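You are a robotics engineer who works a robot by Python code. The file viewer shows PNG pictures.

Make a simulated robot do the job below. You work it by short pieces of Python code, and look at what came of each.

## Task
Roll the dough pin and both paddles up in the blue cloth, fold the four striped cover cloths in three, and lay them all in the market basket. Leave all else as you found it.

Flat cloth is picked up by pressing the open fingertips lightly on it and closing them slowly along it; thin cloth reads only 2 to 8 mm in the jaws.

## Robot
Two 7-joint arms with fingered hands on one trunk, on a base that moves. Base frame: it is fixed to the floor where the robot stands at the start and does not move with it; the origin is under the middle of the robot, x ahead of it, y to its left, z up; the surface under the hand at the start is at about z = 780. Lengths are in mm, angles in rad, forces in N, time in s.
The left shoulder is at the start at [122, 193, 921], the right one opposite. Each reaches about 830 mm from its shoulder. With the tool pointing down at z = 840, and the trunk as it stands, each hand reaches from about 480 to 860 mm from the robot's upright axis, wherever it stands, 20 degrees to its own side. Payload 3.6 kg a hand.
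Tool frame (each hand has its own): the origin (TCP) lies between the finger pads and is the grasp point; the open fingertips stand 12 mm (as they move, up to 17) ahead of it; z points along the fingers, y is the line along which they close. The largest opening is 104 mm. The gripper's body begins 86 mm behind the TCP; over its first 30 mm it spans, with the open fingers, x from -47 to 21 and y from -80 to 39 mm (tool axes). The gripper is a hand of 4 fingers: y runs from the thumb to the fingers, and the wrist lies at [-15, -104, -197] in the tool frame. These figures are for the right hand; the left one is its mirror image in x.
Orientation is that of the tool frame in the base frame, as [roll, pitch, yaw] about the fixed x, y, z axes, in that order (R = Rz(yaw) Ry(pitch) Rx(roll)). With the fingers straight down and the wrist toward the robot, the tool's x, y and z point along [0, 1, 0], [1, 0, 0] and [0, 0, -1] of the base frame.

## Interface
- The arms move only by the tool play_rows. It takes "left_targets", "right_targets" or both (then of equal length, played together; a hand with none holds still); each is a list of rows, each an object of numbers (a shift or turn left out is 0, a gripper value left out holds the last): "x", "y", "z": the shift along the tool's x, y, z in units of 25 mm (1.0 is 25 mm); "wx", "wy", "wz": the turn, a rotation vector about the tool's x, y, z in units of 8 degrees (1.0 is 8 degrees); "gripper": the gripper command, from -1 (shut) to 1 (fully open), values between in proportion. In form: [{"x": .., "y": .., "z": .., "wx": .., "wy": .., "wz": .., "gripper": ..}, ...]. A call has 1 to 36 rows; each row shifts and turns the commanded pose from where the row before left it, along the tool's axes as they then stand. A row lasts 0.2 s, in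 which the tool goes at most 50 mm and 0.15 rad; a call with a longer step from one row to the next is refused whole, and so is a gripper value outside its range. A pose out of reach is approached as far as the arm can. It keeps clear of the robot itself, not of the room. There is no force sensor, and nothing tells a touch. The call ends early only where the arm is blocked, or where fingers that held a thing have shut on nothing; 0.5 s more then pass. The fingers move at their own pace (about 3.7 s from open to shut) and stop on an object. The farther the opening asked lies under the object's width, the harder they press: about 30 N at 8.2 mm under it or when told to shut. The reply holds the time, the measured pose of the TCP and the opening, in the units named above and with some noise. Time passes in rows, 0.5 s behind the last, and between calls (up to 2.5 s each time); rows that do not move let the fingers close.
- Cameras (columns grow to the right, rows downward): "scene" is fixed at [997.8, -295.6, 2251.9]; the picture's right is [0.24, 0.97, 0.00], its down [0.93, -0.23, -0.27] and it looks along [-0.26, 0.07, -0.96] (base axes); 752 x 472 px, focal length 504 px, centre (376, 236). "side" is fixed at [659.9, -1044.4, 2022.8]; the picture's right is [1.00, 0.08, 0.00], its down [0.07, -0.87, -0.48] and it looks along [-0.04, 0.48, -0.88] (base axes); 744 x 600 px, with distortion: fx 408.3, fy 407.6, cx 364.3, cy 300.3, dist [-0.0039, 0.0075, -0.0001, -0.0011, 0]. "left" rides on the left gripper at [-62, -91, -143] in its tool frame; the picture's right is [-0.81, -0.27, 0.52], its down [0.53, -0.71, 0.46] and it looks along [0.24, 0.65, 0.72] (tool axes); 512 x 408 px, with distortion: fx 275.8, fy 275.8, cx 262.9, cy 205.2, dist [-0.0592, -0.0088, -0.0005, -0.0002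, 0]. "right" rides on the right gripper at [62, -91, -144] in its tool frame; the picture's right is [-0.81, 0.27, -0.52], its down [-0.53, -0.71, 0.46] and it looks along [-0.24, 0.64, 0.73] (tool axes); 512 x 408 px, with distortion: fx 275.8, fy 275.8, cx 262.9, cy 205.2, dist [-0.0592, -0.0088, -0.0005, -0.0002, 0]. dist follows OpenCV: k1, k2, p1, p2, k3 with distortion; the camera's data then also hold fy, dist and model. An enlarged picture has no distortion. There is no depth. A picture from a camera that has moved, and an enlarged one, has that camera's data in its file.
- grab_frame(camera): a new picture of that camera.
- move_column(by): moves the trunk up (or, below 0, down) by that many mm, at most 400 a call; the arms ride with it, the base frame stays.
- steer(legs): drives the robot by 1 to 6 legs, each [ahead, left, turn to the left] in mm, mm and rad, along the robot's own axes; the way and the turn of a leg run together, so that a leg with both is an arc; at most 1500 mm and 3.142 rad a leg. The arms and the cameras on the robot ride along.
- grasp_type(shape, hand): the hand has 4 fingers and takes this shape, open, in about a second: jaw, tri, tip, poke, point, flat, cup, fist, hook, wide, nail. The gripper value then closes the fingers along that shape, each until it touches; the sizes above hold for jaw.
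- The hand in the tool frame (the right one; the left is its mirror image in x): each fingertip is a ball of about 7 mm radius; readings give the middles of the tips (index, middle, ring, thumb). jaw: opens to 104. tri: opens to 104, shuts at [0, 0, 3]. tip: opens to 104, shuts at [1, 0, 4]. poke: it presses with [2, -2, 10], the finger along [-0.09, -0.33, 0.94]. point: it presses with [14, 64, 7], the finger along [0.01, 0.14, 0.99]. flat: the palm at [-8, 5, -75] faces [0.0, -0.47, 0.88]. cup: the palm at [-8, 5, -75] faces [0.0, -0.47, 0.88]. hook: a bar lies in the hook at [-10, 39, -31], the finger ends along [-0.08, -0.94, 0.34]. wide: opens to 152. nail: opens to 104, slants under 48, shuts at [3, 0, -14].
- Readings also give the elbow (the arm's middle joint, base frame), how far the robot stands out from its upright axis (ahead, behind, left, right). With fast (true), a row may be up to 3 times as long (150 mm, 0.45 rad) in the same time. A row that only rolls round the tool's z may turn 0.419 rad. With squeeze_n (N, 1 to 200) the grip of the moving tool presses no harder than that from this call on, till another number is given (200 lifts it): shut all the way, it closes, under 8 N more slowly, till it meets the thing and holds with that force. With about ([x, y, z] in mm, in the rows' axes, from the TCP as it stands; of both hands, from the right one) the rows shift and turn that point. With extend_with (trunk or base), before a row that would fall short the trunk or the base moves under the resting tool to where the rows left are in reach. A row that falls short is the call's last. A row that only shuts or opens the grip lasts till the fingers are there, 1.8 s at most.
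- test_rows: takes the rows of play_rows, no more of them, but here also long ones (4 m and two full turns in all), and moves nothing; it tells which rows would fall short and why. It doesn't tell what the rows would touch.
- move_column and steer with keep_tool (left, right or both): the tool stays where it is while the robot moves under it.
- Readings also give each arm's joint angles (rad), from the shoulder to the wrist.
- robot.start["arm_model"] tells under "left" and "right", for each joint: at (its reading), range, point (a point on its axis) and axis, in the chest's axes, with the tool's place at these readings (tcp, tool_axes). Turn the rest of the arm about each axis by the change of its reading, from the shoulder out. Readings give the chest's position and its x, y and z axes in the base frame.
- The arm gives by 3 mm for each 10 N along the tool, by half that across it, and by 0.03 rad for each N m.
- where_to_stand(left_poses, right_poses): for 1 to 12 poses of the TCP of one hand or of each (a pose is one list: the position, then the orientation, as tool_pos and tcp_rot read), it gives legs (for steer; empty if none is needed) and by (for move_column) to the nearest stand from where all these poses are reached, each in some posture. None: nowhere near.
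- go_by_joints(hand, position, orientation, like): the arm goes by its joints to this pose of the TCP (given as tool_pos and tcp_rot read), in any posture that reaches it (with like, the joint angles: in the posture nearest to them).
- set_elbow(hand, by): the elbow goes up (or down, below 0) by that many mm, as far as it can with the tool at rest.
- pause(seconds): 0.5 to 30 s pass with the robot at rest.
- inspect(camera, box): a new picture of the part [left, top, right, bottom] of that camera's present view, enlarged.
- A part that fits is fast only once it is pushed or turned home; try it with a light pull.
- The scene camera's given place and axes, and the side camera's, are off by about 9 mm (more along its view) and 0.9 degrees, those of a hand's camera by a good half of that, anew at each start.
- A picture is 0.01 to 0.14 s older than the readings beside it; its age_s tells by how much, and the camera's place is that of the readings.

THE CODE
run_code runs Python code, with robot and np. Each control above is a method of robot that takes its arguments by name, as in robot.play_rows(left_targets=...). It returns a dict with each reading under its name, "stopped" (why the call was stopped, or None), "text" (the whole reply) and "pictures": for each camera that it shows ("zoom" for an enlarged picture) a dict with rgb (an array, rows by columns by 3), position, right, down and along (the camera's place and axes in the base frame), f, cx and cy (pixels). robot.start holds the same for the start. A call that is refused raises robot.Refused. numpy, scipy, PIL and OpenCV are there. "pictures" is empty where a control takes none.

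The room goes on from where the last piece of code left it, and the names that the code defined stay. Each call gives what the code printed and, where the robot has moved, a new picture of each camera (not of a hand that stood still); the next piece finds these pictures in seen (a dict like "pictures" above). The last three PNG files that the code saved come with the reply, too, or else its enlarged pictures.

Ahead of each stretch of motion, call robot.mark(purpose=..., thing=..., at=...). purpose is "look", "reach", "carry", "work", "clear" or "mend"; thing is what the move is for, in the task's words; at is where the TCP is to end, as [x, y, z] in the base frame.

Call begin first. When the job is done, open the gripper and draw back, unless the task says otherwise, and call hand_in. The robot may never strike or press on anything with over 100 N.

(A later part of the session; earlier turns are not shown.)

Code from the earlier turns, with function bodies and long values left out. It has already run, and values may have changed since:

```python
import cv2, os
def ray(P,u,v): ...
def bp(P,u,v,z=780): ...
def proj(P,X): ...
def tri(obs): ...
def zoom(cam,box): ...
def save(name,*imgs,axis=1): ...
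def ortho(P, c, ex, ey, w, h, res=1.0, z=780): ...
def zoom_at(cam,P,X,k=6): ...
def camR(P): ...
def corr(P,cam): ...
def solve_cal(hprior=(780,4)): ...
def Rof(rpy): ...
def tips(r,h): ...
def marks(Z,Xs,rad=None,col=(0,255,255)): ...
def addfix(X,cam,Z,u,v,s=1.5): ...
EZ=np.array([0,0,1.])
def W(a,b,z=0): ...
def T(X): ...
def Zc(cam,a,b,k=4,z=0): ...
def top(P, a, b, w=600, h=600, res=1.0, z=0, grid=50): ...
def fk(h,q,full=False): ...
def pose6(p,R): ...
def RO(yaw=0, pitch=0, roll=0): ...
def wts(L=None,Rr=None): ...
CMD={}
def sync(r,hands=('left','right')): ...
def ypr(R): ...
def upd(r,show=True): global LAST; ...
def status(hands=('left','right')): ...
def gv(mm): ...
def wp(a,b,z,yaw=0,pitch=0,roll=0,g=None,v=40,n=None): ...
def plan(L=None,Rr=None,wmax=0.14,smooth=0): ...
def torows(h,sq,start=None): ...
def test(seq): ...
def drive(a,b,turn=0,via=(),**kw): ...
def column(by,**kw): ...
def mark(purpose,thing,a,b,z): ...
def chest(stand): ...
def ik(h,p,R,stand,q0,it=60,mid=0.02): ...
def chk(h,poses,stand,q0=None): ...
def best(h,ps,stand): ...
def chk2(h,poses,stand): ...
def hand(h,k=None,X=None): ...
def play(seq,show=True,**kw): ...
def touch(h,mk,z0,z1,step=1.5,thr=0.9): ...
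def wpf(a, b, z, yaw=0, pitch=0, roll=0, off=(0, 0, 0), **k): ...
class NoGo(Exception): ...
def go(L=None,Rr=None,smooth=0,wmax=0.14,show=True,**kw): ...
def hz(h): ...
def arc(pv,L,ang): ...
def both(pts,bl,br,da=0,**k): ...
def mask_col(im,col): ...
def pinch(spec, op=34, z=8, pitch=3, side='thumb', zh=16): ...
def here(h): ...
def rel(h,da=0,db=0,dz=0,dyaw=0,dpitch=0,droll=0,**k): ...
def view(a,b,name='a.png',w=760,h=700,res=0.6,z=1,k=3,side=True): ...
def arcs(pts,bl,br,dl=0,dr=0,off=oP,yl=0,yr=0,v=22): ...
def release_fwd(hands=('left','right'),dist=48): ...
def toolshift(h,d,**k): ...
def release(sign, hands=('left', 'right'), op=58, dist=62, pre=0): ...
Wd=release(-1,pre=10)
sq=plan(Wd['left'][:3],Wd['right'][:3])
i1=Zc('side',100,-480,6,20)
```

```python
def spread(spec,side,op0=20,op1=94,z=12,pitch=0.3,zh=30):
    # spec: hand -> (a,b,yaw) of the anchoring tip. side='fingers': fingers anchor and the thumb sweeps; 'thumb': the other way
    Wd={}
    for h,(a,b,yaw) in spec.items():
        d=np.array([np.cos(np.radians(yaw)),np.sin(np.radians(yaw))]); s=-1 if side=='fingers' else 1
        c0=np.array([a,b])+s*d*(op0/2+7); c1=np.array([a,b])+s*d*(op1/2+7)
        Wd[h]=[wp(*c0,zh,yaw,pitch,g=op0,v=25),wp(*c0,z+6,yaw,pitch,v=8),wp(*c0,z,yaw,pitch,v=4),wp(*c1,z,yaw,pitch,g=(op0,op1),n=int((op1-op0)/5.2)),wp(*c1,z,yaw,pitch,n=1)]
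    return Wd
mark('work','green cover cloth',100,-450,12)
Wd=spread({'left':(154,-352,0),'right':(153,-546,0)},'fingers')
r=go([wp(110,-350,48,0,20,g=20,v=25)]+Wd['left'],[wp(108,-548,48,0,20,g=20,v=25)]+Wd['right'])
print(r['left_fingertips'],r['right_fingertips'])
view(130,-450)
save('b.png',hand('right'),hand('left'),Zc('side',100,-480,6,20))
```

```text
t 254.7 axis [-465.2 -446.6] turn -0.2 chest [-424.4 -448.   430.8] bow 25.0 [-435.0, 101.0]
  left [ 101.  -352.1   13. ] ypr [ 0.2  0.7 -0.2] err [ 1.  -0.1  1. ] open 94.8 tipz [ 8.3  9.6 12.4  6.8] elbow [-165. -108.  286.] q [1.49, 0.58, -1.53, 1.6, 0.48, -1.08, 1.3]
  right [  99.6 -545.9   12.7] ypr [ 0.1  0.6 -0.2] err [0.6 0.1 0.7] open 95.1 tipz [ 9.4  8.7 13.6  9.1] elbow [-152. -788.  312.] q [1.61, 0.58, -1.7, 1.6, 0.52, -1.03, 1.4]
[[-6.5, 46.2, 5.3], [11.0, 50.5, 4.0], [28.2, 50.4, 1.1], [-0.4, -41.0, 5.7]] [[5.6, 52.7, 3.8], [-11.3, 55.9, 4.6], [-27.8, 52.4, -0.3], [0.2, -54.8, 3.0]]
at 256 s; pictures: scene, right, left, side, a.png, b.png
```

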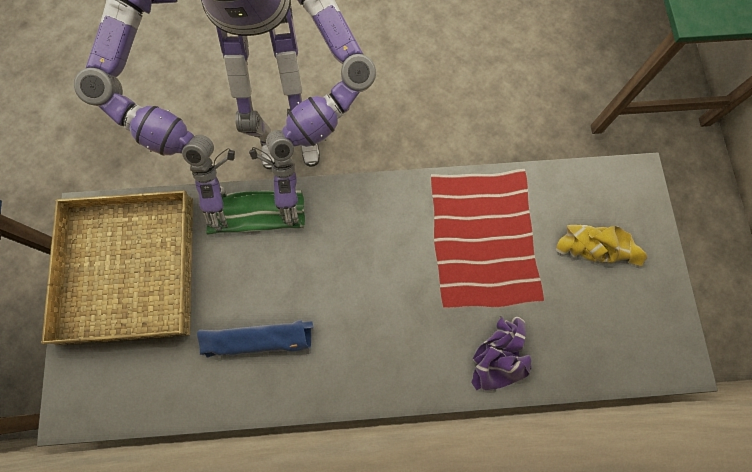

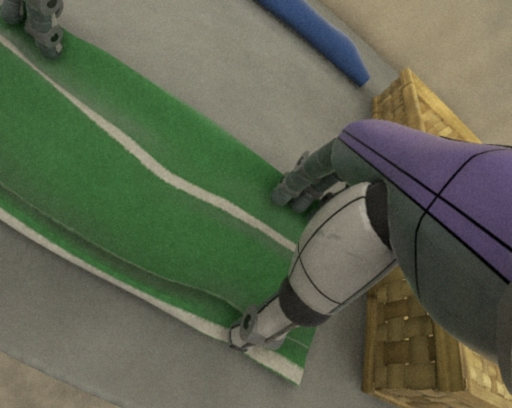

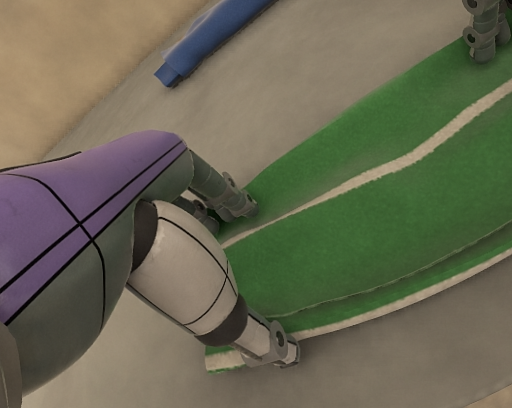

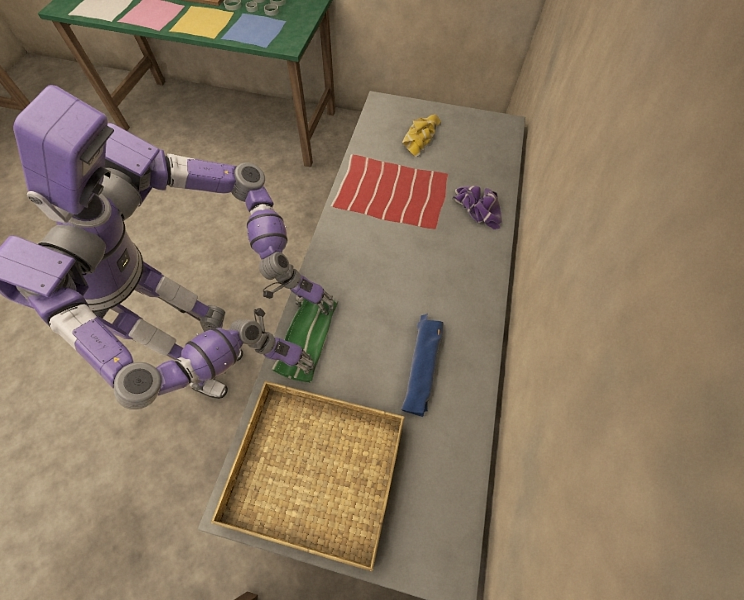

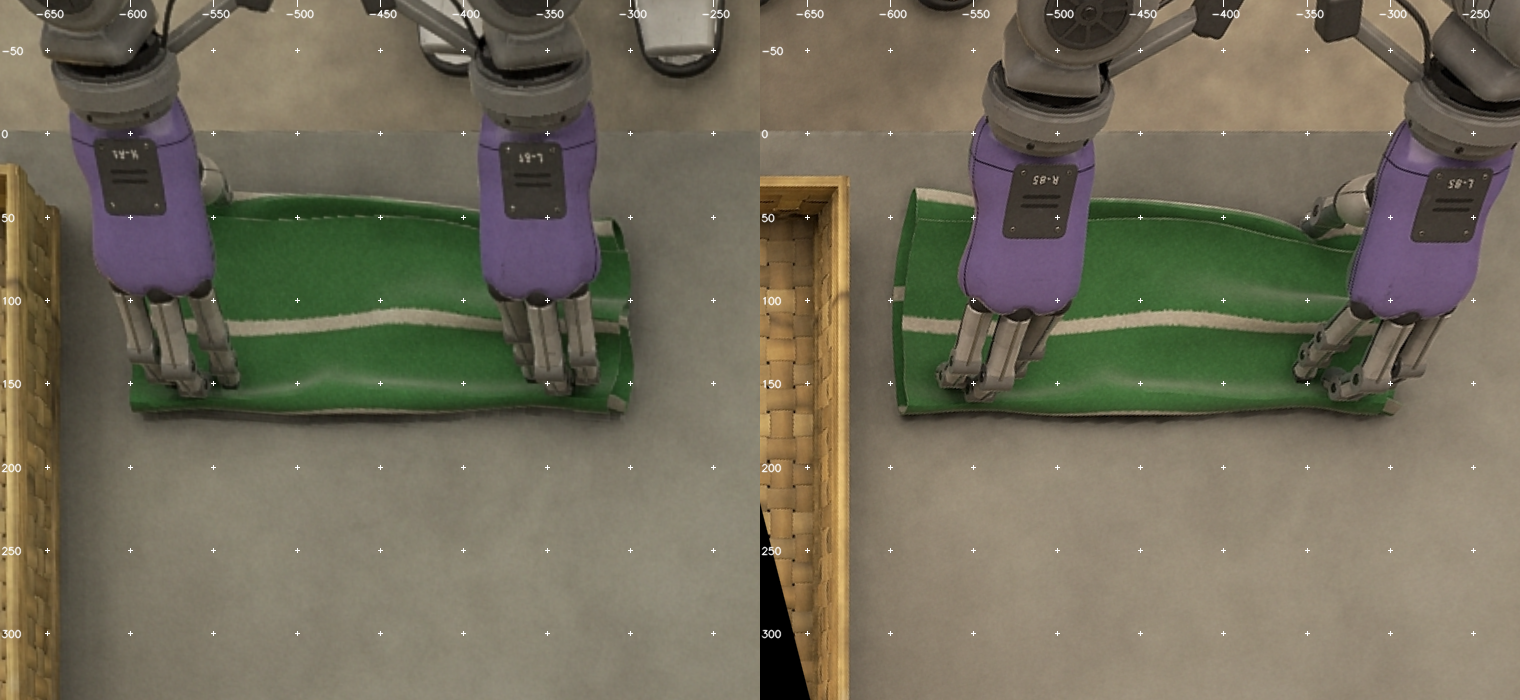

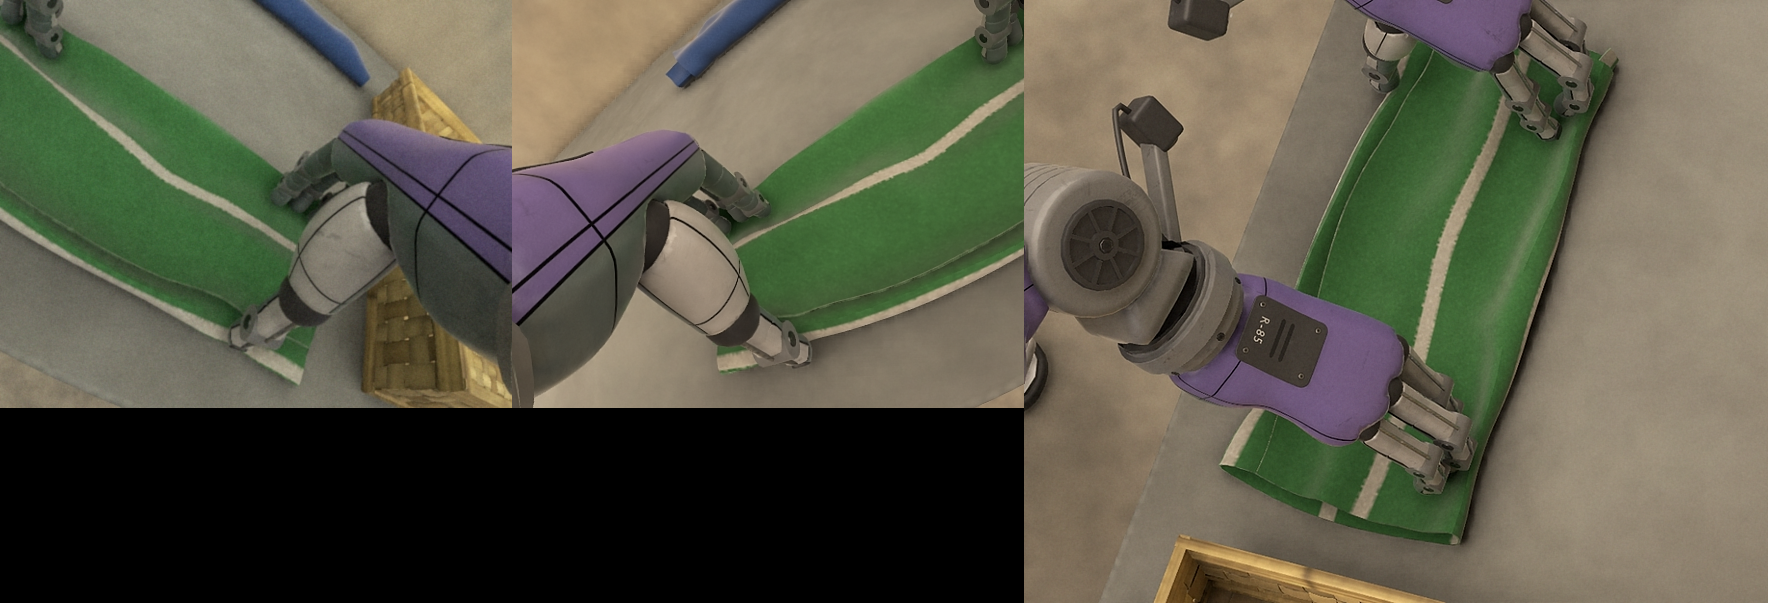

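```python
import inspect as _i
status()
```

```text
t 254.7 axis [-465.2 -446.6] turn -0.2 chest [-424.4 -448.   430.8] bow 25.0 [-435.0, 101.0]
  left [ 101.  -352.1   13. ] ypr [ 0.2  0.7 -0.2] err [ 1.  -0.1  1. ] open 94.8 tipz [ 8.3  9.6 12.4  6.8] elbow [-165. -108.  286.] q [1.49, 0.58, -1.53, 1.6, 0.48, -1.08, 1.3]
  right [  99.6 -545.9   12.7] ypr [ 0.1  0.6 -0.2] err [0.6 0.1 0.7] open 95.1 tipz [ 9.4  8.7 13.6  9.1] elbow [-152. -788.  312.] q [1.61, 0.58, -1.7, 1.6, 0.52, -1.03, 1.4]
at 256 s; pictures: none, as the robot has not moved
```

```python
mark('clear','green striped cloth',100,-352,100)
r=go([rel('left',dz=10,v=6),rel('left',dz=90,v=30,g=(94,40))],[rel('right',dz=10,v=6),rel('right',dz=90,v=30,g=(94,40))])
view(110,-450,'a.png',w=760,h=500,res=0.6)
view(300,330,'b.png',w=800,h=800,res=1.0,k=2)
```

```text
t 257.3 axis [-465.2 -446.6] turn -0.2 chest [-424.1 -448.   431.1] bow 25.0 [-435.0, 101.0]
  left [ 100.6 -351.5  101.9] ypr [ 0.2  0.5 -0.2] err [ 0.6  0.5 -0.1] open 45.5 tipz [ 98.1  98.6 100.6  98.7] elbow [-156.  -91.  329.] q [1.64, 0.65, -1.48, 1.76, 0.64, -1.24, 1.25]
  right [  99.5 -546.3  101.8] ypr [ 0.1  0.5 -0.2] err [ 0.5 -0.3 -0.2] open 48.4 tipz [ 97.5  98.4 102.6  98.1] elbow [-148. -806.  357.] q [1.77, 0.65, -1.65, 1.77, 0.69, -1.17, 1.34]
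at 257 s; pictures: scene, right, left, side, a.png, b.png
```

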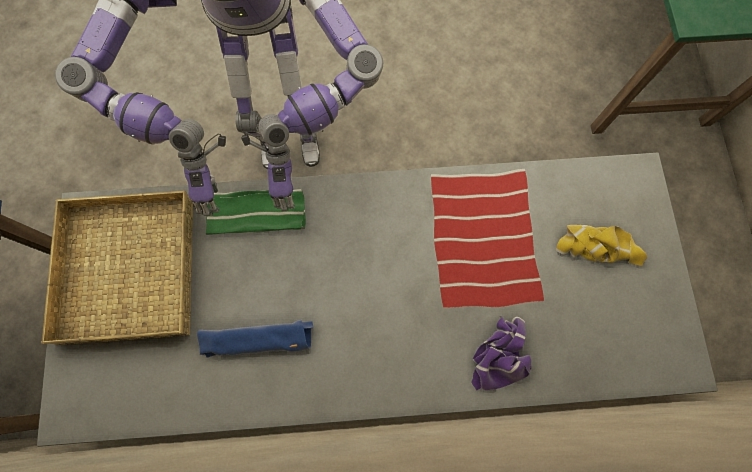

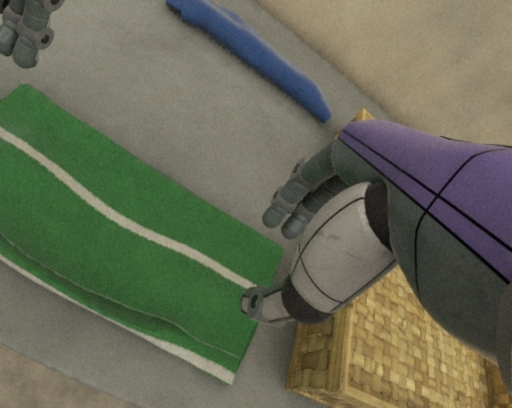

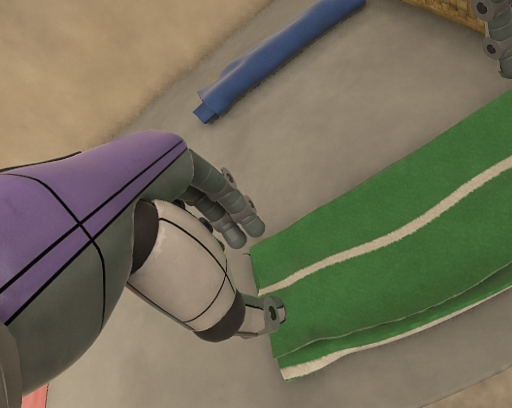

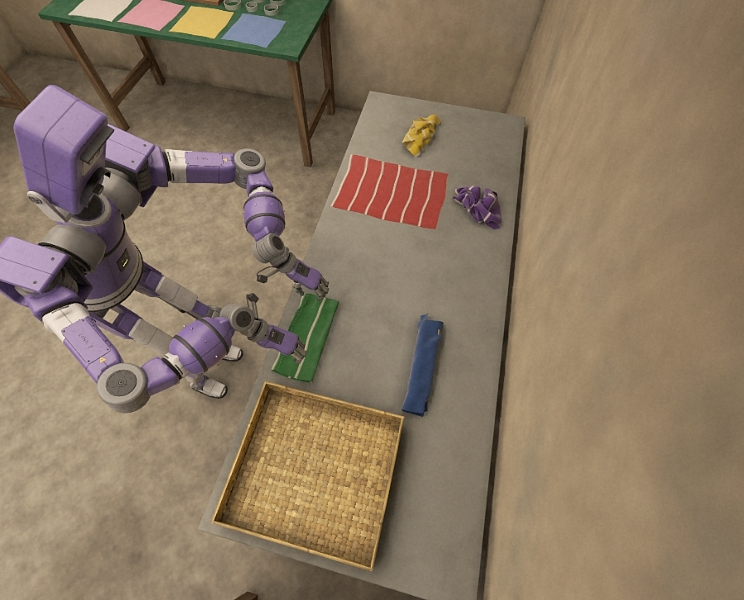

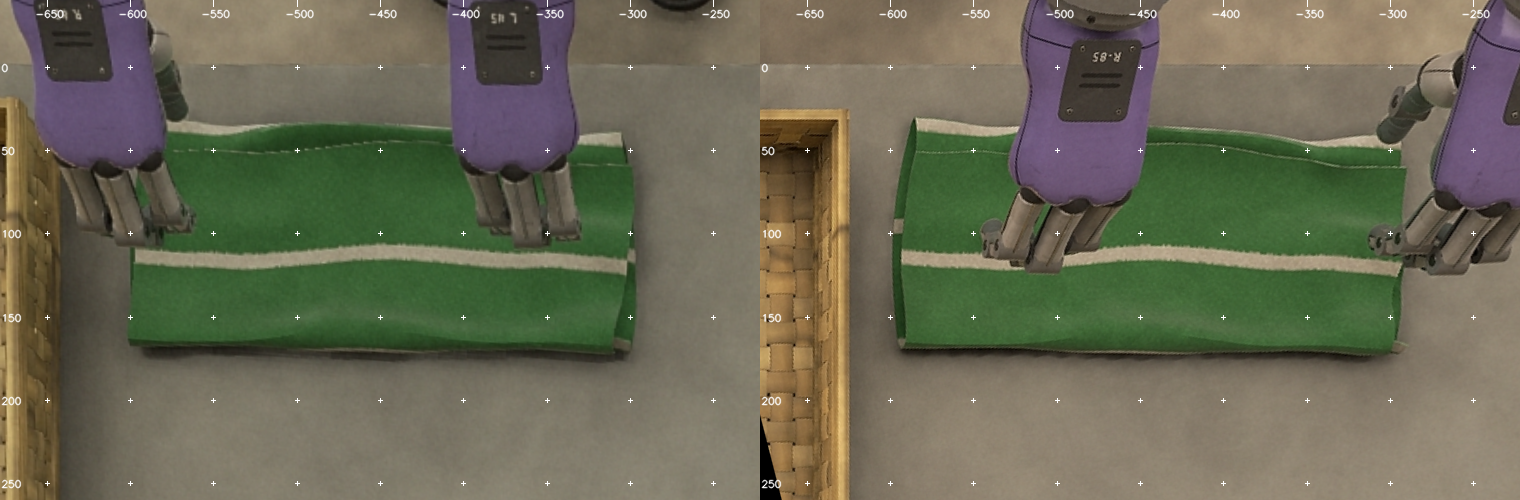

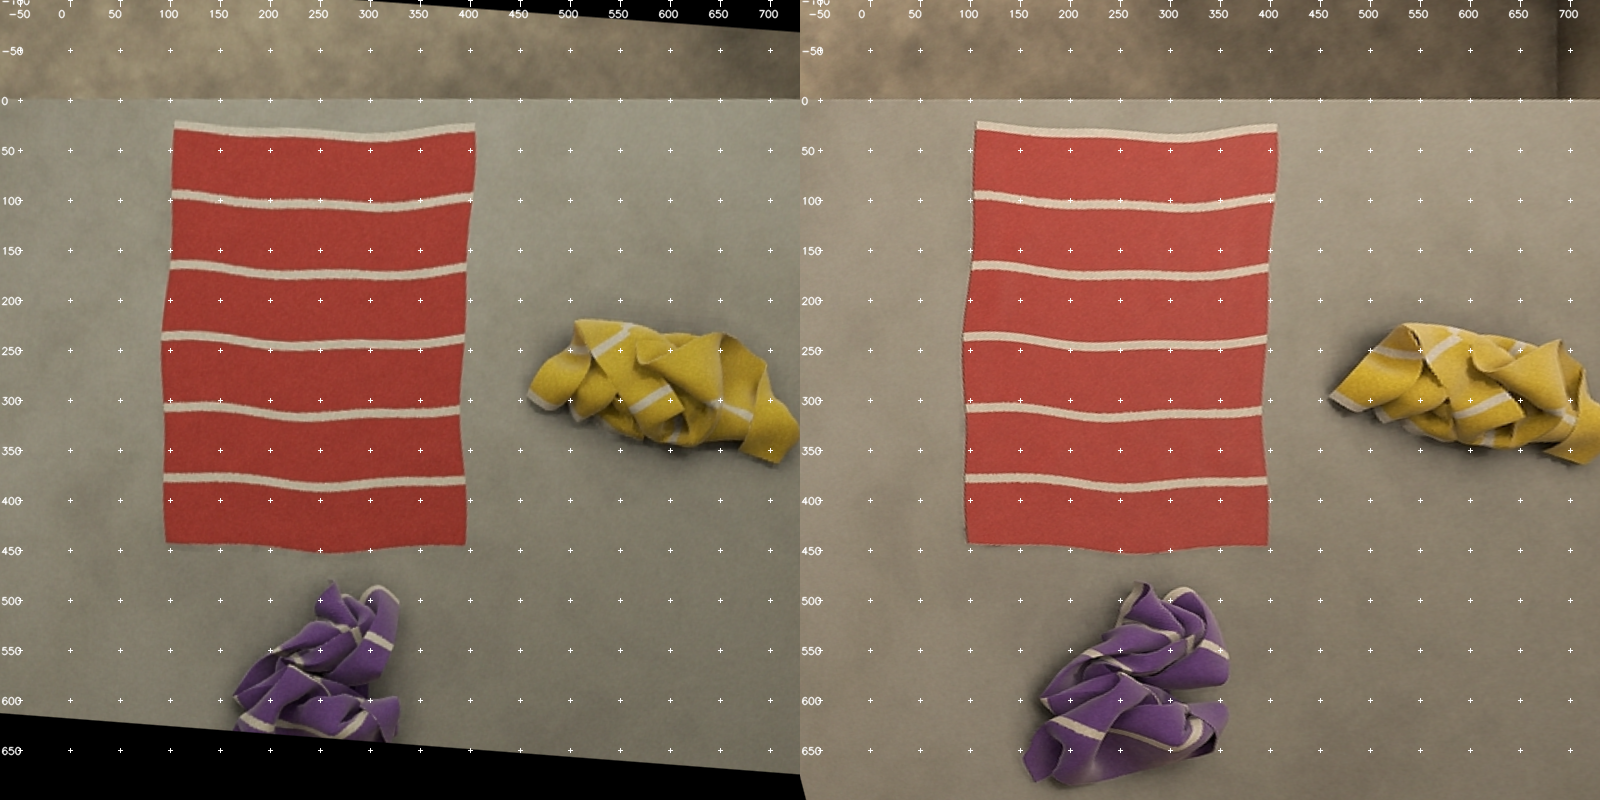

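```python
P=Zc('scene',235,248,2.6); im=top(P,235,248,760,960,0.5,z=1,grid=0); m=mask_col(im,'red')
hsv=cv2.cvtColor(im,cv2.COLOR_RGB2HSV)
for b in (110,130,150,170,200,248,300,330,350,370,390):
    x=int((b-248)/0.5+380); col=m[:,x-2:x+3].mean(1)>0.5; d=np.flatnonzero(np.diff(col.astype(int)))
    print(b,((d+0.5-480)*0.5+235).round(1))
for a in (45,75,130,200,270,340,410,435):
    y=int((a-235)/0.5+480); row=np.flatnonzero(m[y]); print('a',a,(row[[0,-1]]-380)*0.5+248)
for st in [(-285,248,0,280),(-300,248,0,280)]:
    chk2('left',[(42,350,8,0,3),(150,350,100,0,-20),(262,350,14,0,-38),(428,345,8,0,3),(205,345,16,0,42)],st)
save('a.png',top(P,235,248,760,960,0.5,z=1))
```

```text
110 [ 28.8  89.8  98.8 159.8 168.2 230.8 239.8 302.2 311.2 373.2 381.8 443.8]
130 [ 31.2  91.8 100.2 160.8 168.8 231.2 239.8 301.8 310.8 372.8 381.2 444.8]
150 [ 33.8  94.8 103.2 162.8 171.2 232.8 241.2 302.8 311.2 372.8 381.8 444.2]
170 [ 35.8  97.2 105.8 166.2 174.8 236.2 244.8 304.8 313.2 373.8 382.2 444.8]
200 [ 36.8  99.8 108.2 170.2 178.8 240.2 248.8 309.8 318.2 377.2 385.2 446.8]
248 [ 37.8  99.2 108.2 169.8 178.2 240.8 249.8 312.2 320.8 382.8 391.2 452.8]
300 [ 41.2 102.2 111.2 171.2 178.8 239.8 247.8 308.8 317.2 379.2 387.8 450.8]
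330 [ 39.8 101.8 110.8 171.2 179.2 240.2 248.8 309.2 317.2 377.2 385.8 446.8]
350 [ 37.2  99.8 108.2 169.2 178.2 239.8 248.2 308.8 316.8 376.8 385.2 445.8]
370 [ 33.8  96.2 104.8 166.2 175.2 237.2 245.8 307.2 315.8 376.8 385.2 445.2]
390 [ 31.8  93.2 101.8 163.2 171.2 234.2 242.8 294.8 300.8 301.2 320.8 322.2 324.2 324.8 325.2 375.8 384.2 445.8]
a 45 [102.5 405.5]
a 75 [101.5 404.5]
a 130 [102.  398.5]
a 200 [ 95. 396.]
a 270 [ 91.  391.5]
a 340 [ 94. 391.]
a 410 [ 93.  396.5]
a 435 [ 95.  395.5]
left (-285, 248, 0, 280)
    (42, 350, 8, 0, 3) err 0 margin 0.14 dist 279 elbow [-118.  650.  214.] [0.89, 0.83, -1.41, 2.37, -0.13, -1.53, 1.47]
    (150, 350, 100, 0, -20) err 0 margin 0.48 dist 365 elbow [  2. 630. 315.] [1.54, 0.74, -1.36, 2.04, 0.94, -1.53, 1.25]
    (262, 350, 14, 0, -38) err 0 margin 0.59 dist 562 elbow [ 55. 505. 295.] [1.56, 0.3, -1.32, 0.93, 1.17, -1.41, 0.61]
    (428, 345, 8, 0, 3) err 0 margin 0.57 dist 587 elbow [ 57. 464. 283.] [1.52, 0.16, -1.26, 0.66, 0.64, -0.74, 0.73]
    (205, 345, 16, 0, 42) err 0 margin 0.64 dist 404 elbow [-128.  609.  175.] [0.77, 0.65, -1.25, 1.87, -0.92, -1.14, 1.71]
left (-300, 248, 0, 280)
    (42, 350, 8, 0, 3) err 0 margin 0.17 dist 288 elbow [-125.  649.  217.] [0.92, 0.82, -1.4, 2.34, -0.09, -1.51, 1.46]
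    (150, 350, 100, 0, -20) err 0 margin 0.49 dist 379 elbow [ -8. 625. 316.] [1.55, 0.72, -1.35, 1.98, 0.95, -1.52, 1.21]
    (262, 350, 14, 0, -38) err 0 margin 0.61 dist 576 elbow [ 46. 486. 299.] [1.58, 0.23, -1.31, 0.79, 1.17, -1.4, 0.54]
    (428, 345, 8, 0, 3) err 1 margin 0.36 dist 600 elbow [ 48. 427. 296.] [1.56, 0.04, -1.24, 0.39, 0.75, -0.64, 0.57]
    (205, 345, 16, 0, 42) err 0 margin 0.68 dist 412 elbow [-136.  604.  175.] [0.79, 0.64, -1.23, 1.83, -0.9, -1.11, 1.7]
at 257 s; pictures: a.png
```

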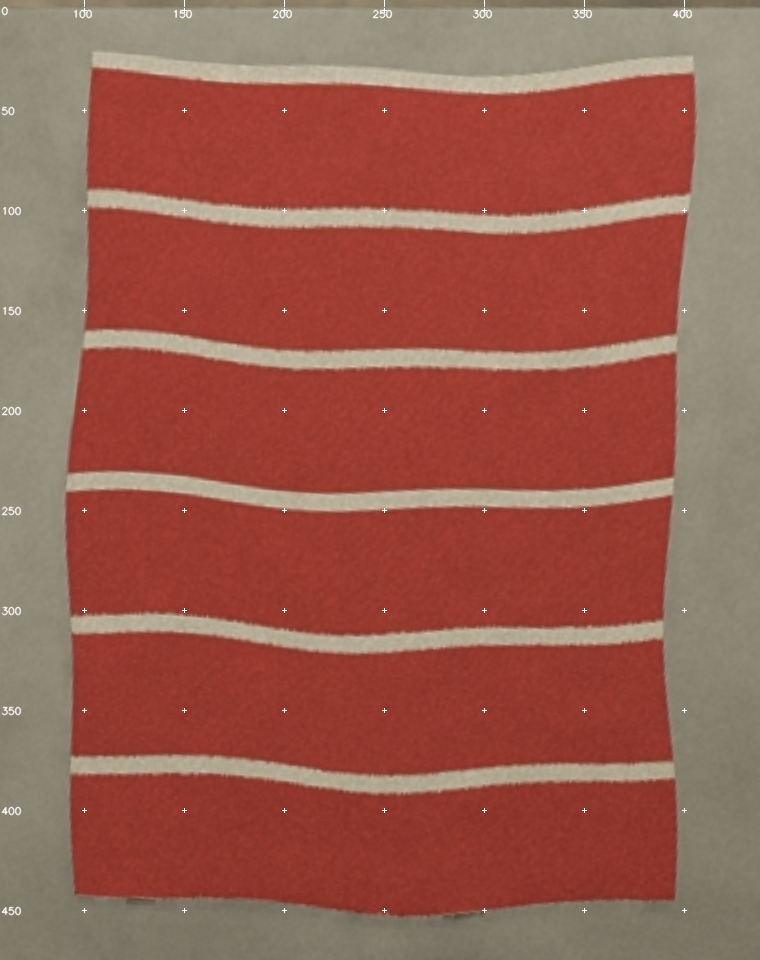

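```python
mark('reach','red striped cloth',46,352,8)
drive(-287,250,0)
L=[wp(60,352,50,0,3,g=34,v=35),wp(46.2,352,28,0,3,v=15)]
Rr=[wp(58,154,50,0,3,g=34,v=35),wp(43.4,154,28,0,3,v=15)]
r=go(L,Rr,smooth=1)
Pl=hand('left');Pr=hand('right')
save('a.png',top(Pr,50,150,500,400,0.35,z=1,grid=25),top(Pl,50,355,500,400,0.35,z=1,grid=25))
```

```text
t 264.2 axis [-287.7  270.2] turn -0.5 chest [-242.1  268.2  431. ] bow 25.0 [-435.0, 102.0]
  left [283.6 358.7 101.7] ypr [-0.5  0.5 -0.1] err [0. 0. 0.] open 39.4 tipz [ 97.6  97.1 101.6  99. ] elbow [ 30. 623. 329.] q [1.64, 0.65, -1.48, 1.76, 0.64, -1.24, 1.25]
  right [280.5 164.3 101.9] ypr [-0.5  0.5 -0.2] err [0. 0. 0.] open 40.0 tipz [ 97.3  98.2 102.   98.8] elbow [ 30. -92. 357.] q [1.77, 0.65, -1.65, 1.77, 0.69, -1.17, 1.34]
t 266.4 axis [-287.6  270.3] turn -0.5 chest [-241.8  268.7  430.5] bow 25.1 [-435.0, 102.0]
  left [ 46.3 352.8  27.9] ypr [-0.   3.  -0.2] err [ 0.1  0.8 -0.1] open 35.7 tipz [25.4 25.5 28.6 24.3] elbow [-42. 655. 253.] q [1.27, 0.77, -1.76, 2.41, 0.0, -1.64, 1.72]
  right [ 43.1 155.2  28.8] ypr [-0.   3.   0.1] err [-0.3  1.2  0.8] open 34.5 tipz [26.  25.6 30.  24.9] elbow [ -44. -140.  286.] q [1.42, 0.84, -1.92, 2.44, 0.01, -1.56, 1.79]
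at 266 s; pictures: scene, right, left, side, a.png
```

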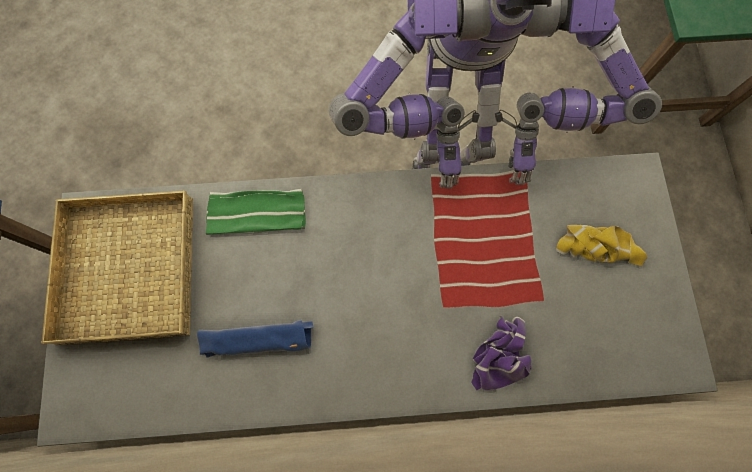

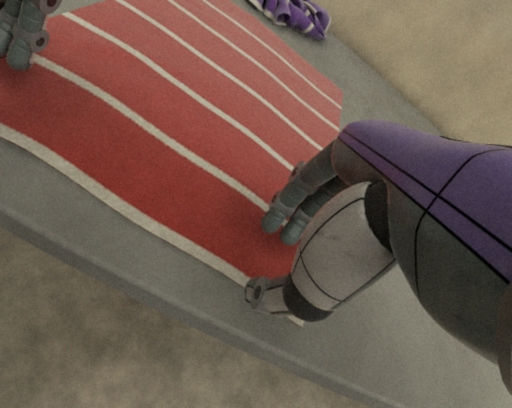

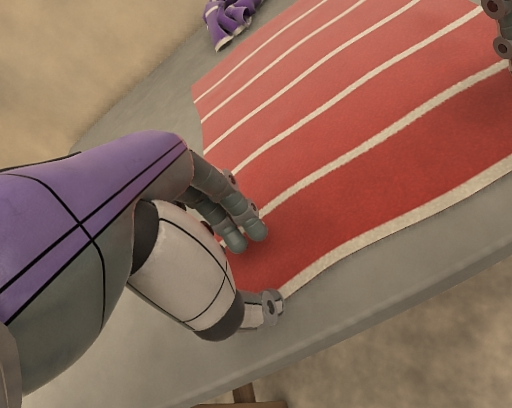

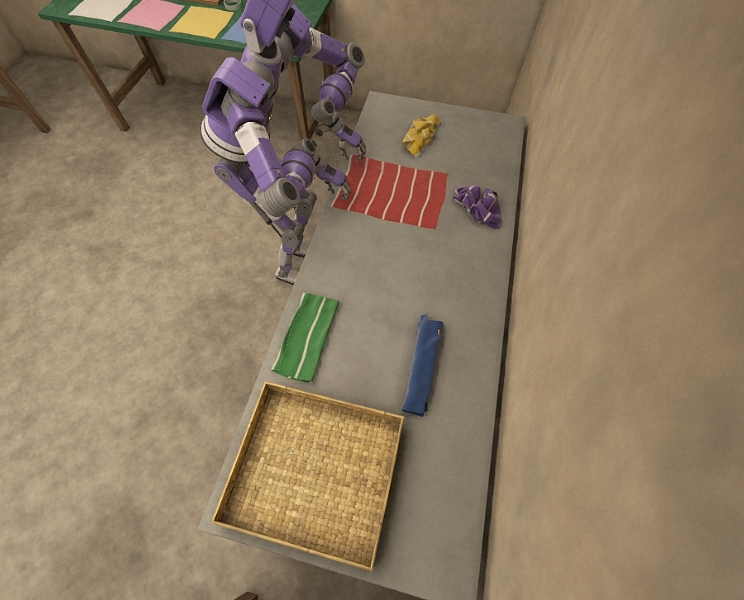

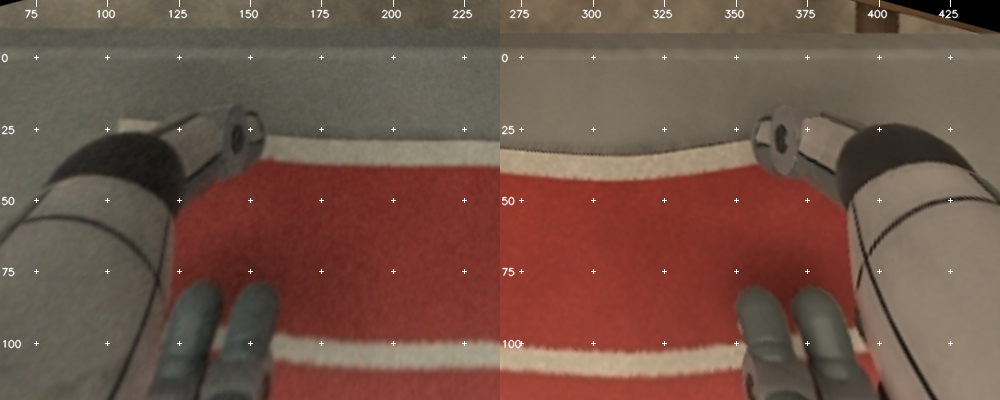

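```python
r=pinch({'left':(28.8,352,0),'right':(26.6,154,0)},op=34,z=8,pitch=3,side='thumb')
mark('work','red striped cloth',250,350,16)
r=go([rel('left',da=3,dz=20,v=8)],[rel('right',da=3,dz=20,v=8)])
save('a.png',hz('right'),hz('left'))
```

```text
t 267.9 axis [-287.6  270.3] turn -0.5 chest [-242.8  268.9  430.7] bow 25.0 [-435.0, 102.0]
  left [ 45.8 351.9  12. ] ypr [-0.1  2.7 -0.4] err [-0.5 -0.1  4. ] open 33.9 tipz [ 9.4  9.4 12.5  8. ] elbow [-45. 654. 248.] q [1.24, 0.76, -1.77, 2.36, -0.02, -1.6, 1.72]
  right [ 43.8 155.3  12.1] ypr [0.1 2.8 0.2] err [-0.3  1.3  4.1] open 33.6 tipz [ 9.2  8.8 13.1  8.3] elbow [ -48. -139.  280.] q [1.38, 0.83, -1.93, 2.39, -0.02, -1.51, 1.8]
STOPPED: stopped in row 9 (left hand): the held thing left the tool; the commanded pose is now the measured one
: [[0.8913, -0.1616, -0.4235], [0.1784, 0.984, 0.0], [0.4167, -0.0756, 0.9059]]
stopped in row 9 (left hand): the held thing left the tool; the commanded pose is now the measured one
t 270.7 axis [-287.6  270.3] turn -0.5 chest [-241.8  268.7  430.4] bow 25.1 [-434.0, 102.0]
  left [ 63.5 351.7  12. ] ypr [-0.1  3.2 -0.3] err [0. 0. 0.] open 0.0 tipz [ 9.   6.4 12.5 12.4] elbow [-42. 653. 251.] q [1.26, 0.76, -1.74, 2.33, 0.0, -1.56, 1.7]
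  right [ 60.  154.5  10.9] ypr [ 0.1  3.  -0. ] err [0. 0. 0.] open 0.9 tipz [ 8.   8.7  9.4 15.3] elbow [ -45. -138.  283.] q [1.4, 0.83, -1.9, 2.35, 0.01, -1.48, 1.78]
left [[-7.3, 1.8, 3.1], [11.0, 3.5, 5.7], [28.0, 0.0, -0.6], [1.3, 7.6, 0.0]]
right [[7.3, 5.5, 3.2], [-10.9, 8.1, 2.6], [-28.8, 2.9, 1.7], [-0.1, 5.8, -4.1]]
t 271.8 axis [-287.6  270.3] turn -0.5 chest [-241.7  268.7  430.4] bow 25.1 [-434.0, 102.0]
  left [ 66.9 351.6  31.6] ypr [-0.1  3.1 -0.3] err [ 0.4 -0.  -0.4] open 0.0 tipz [28.  27.9 31.7 33.9] elbow [-39. 655. 257.] q [1.28, 0.77, -1.71, 2.37, 0.05, -1.6, 1.68]
  right [ 63.1 154.2  30.2] ypr [ 0.1  3.  -0. ] err [ 0.1 -0.3 -0.7] open 1.2 tipz [29.2 26.9 30.5 33.3] elbow [ -43. -142.  290.] q [1.43, 0.85, -1.87, 2.4, 0.06, -1.51, 1.75]
at 272 s; pictures: scene, right, left, side, a.png
```

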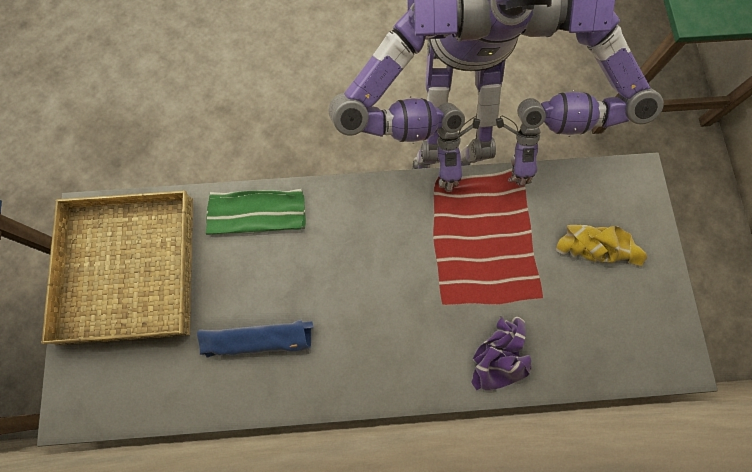

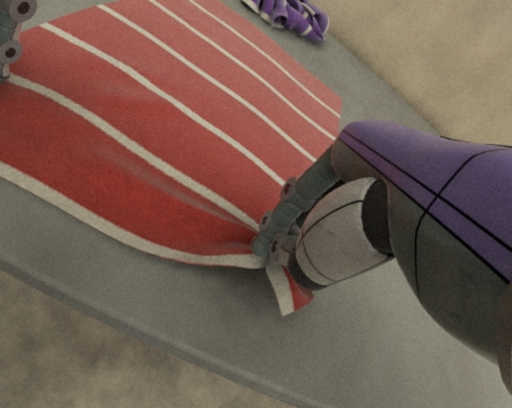

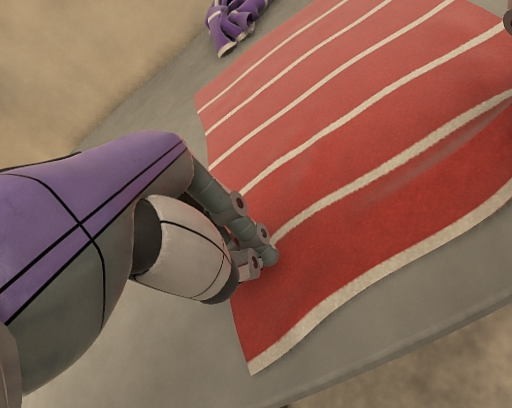

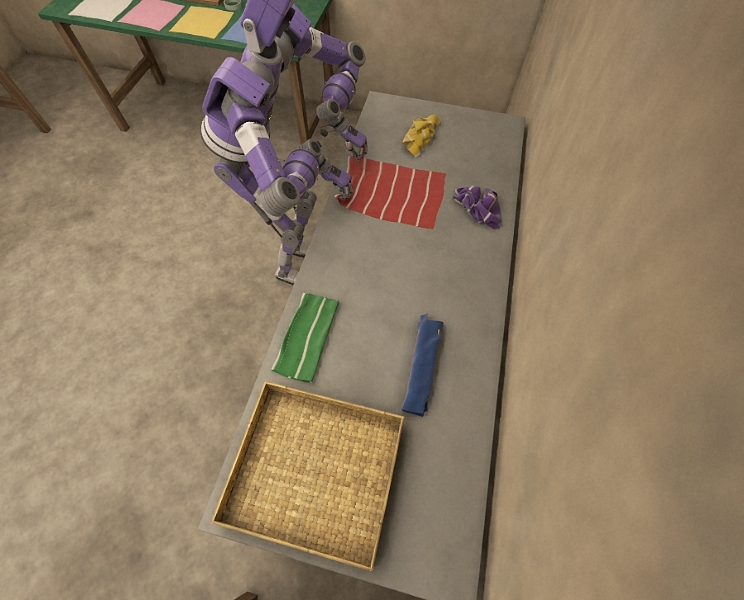

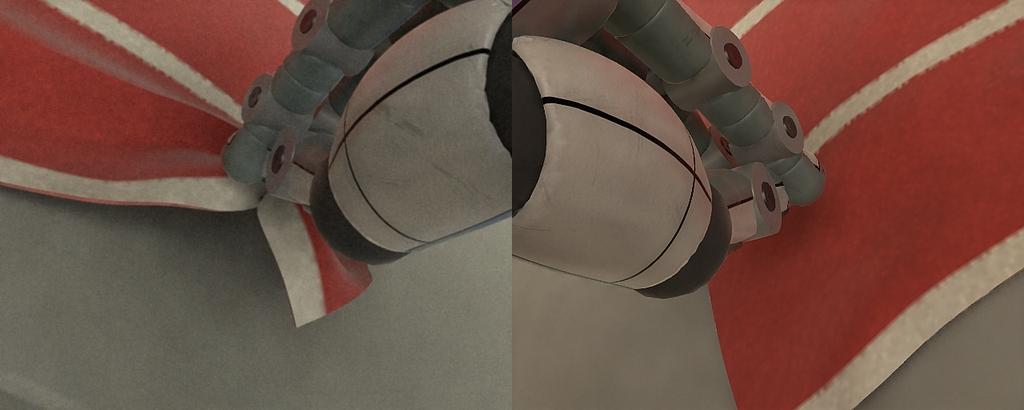

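```python
Pl=hand('left')
save('a.png',top(Pl,50,335,600,400,0.3,z=1,grid=25))
view(230,250,'b.png',w=700,h=900,res=0.55,k=2.6)
```

```text
at 272 s; pictures: a.png, b.png
```

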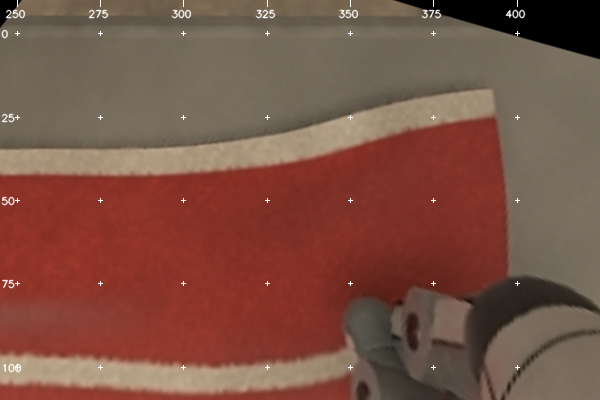

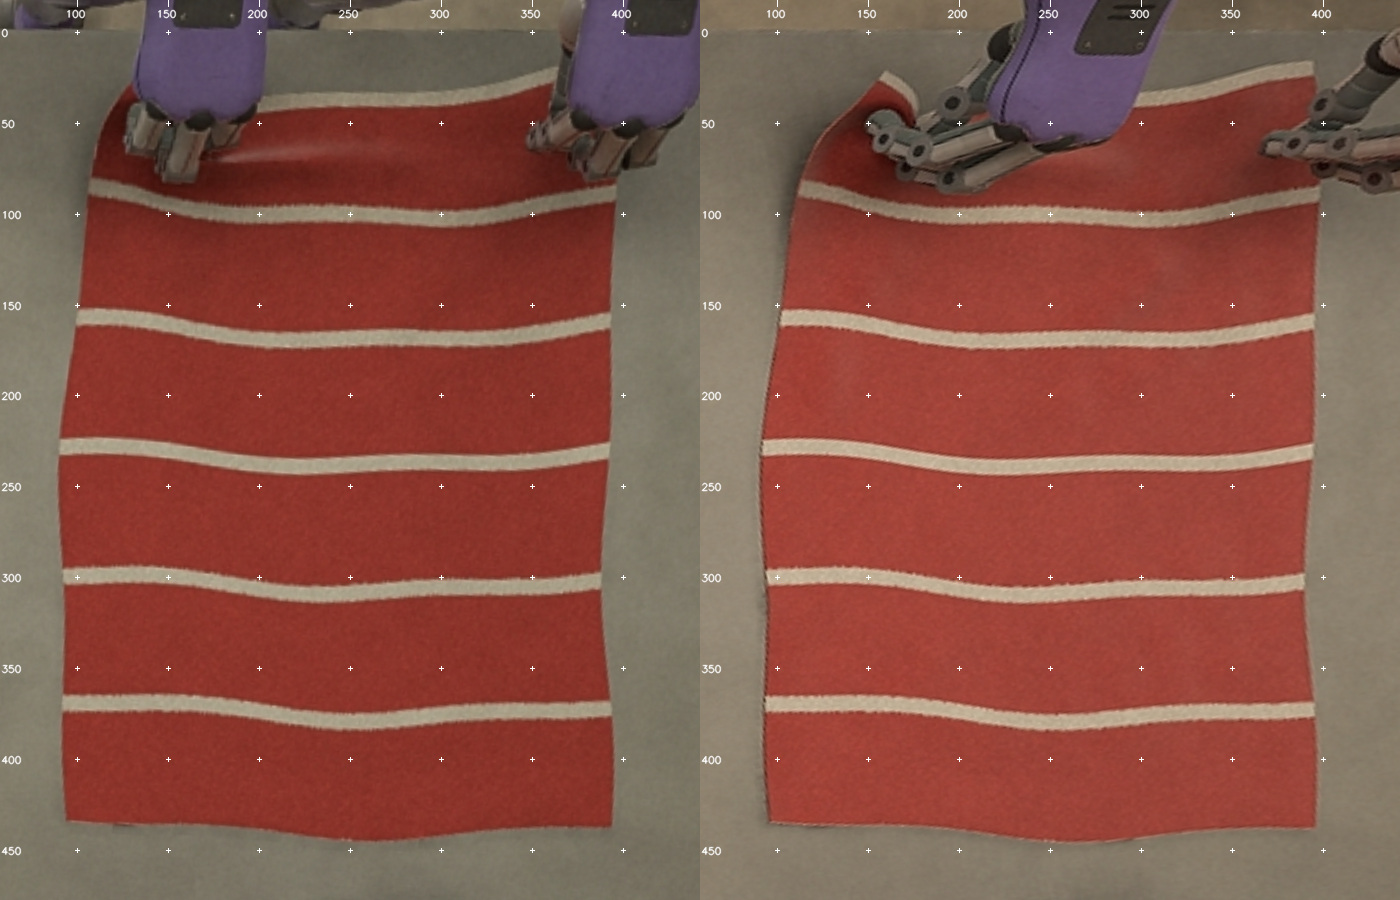

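```python
mark('mend','red striped cloth',58,349,9)
r=go([wp(44,348,24,4,4.5,g=34,n=7)],None)
r=pinch({'left':(23.5,347,4)},op=34,z=7.5,pitch=4.5,side='thumb')
r=go([wp(63,349,30,0,3,v=8)],None)
save('a.png',hz('right'),hz('left'))
```

```text
t 273.6 axis [-287.6  270.3] turn -0.5 chest [-241.6  268.7  430.4] bow 25.1 [-434.0, 102.0]
  left [ 44.4 347.8  24.3] ypr [ 4.   4.6 -0.1] err [ 0.4 -0.2  0.3] open 32.8 tipz [22.1 21.6 26.2 19.4] elbow [-42. 642. 238.] q [1.22, 0.71, -1.75, 2.39, -0.05, -1.73, 1.76]
t 275.0 axis [-287.6  270.3] turn -0.5 chest [-242.4  268.6  430.5] bow 25.0 [-434.0, 102.0]
  left [ 41.1 347.6  12.5] ypr [ 3.9  4.3 -0.4] err [ 0.1 -0.7  5. ] open 33.9 tipz [10.2  9.6 14.2  7.7] elbow [-48. 642. 234.] q [1.2, 0.71, -1.76, 2.36, -0.08, -1.7, 1.77]
t 277.3 axis [-287.6  270.3] turn -0.5 chest [-242.1  268.6  430.4] bow 25.1 [-434.0, 102.0]
  left [ 57.2 348.5  10.1] ypr [ 3.9  4.7 -0.3] err [ 0.2 -0.8  1.6] open 2.9 tipz [ 6.8  9.2  9.7 13.4] elbow [-45. 643. 237.] q [1.21, 0.72, -1.74, 2.32, -0.06, -1.66, 1.76]
left [[-4.7, 8.0, 4.0], [11.3, 4.0, 1.2], [28.7, 2.7, 0.5], [-1.0, 3.2, -3.0]]
t 278.4 axis [-287.6  270.3] turn -0.5 chest [-241.9  268.8  431. ] bow 25.0 [-434.0, 102.0]
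  left [ 63.  349.1  29.8] ypr [-0.   2.9  0. ] err [-0.   0.1 -0.2] open 0.0 tipz [26.1 30.  28.7 32.6] elbow [-36. 651. 255.] q [1.28, 0.75, -1.72, 2.37, 0.05, -1.61, 1.69]
at 278 s; pictures: scene, left, side, a.png
```

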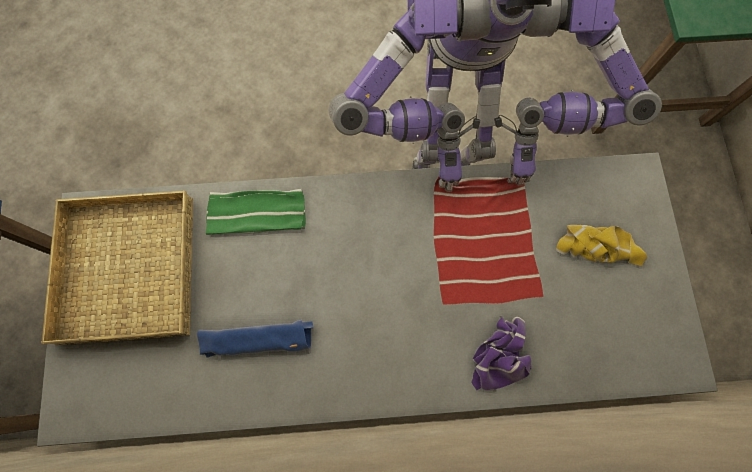

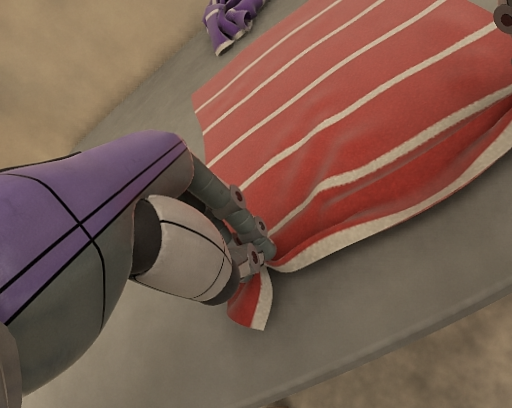

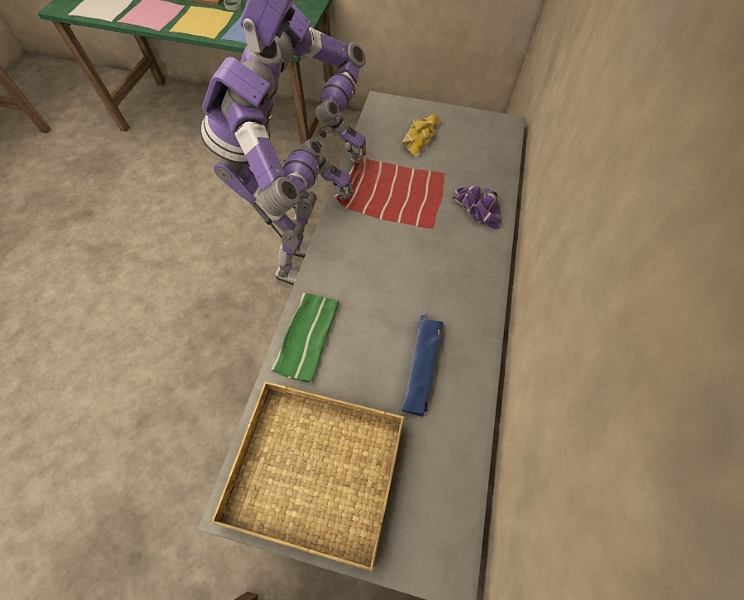

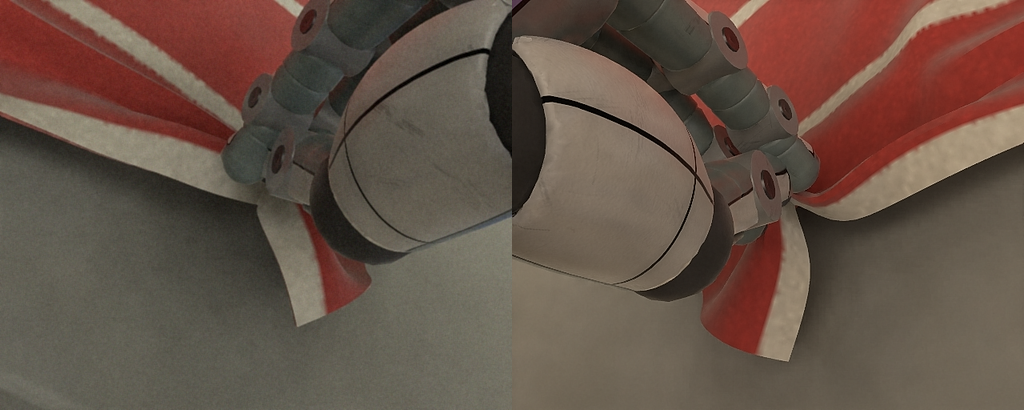

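```python
def stripes(col,a,b,bs,k=2.6,z=1,cam='scene',w=760,h=960):
    P=Zc(cam,a,b,k); im=top(P,a,b,w,h,0.5,z=z,grid=0); m=mask_col(im,col)
    for bb in bs:
        x=int((bb-b)/0.5+w/2); c=m[:,x-2:x+3].mean(1)>0.5; d=np.flatnonzero(np.diff(c.astype(int)))
        print(bb,((d+0.5-h/2)*0.5+a).round(0).tolist())
    return P,m
P,m=stripes('red',235,248,(110,154,250,349,380))
for a in (130,200,270,340,410):
    y=int((a-235)/0.5+480); row=np.flatnonzero(m[y]); print('a',a,(row[[0,-1]]-380)*0.5+248)
```

```text
110 [64.0, 80.0, 89.0, 151.0, 160.0, 222.0, 230.0, 293.0, 302.0, 364.0, 373.0, 435.0]
154 [81.0, 89.0, 97.0, 156.0, 164.0, 225.0, 233.0, 294.0, 302.0, 363.0, 372.0, 435.0]
250 [47.0, 95.0, 104.0, 164.0, 172.0, 232.0, 241.0, 302.0, 311.0, 373.0, 381.0, 442.0]
349 [33.0, 54.0, 66.0, 91.0, 99.0, 160.0, 169.0, 230.0, 238.0, 298.0, 306.0, 366.0, 374.0, 434.0]
380 [48.0, 49.0, 77.0, 85.0, 94.0, 155.0, 163.0, 225.0, 234.0, 295.0, 304.0, 364.0, 373.0, 434.0]
a 130 [103.  393.5]
a 200 [ 93.5 393.5]
a 270 [ 91. 389.]
a 340 [ 93. 391.]
a 410 [ 93.5 396.5]
at 279 s; pictures: 548_zoom.png
```

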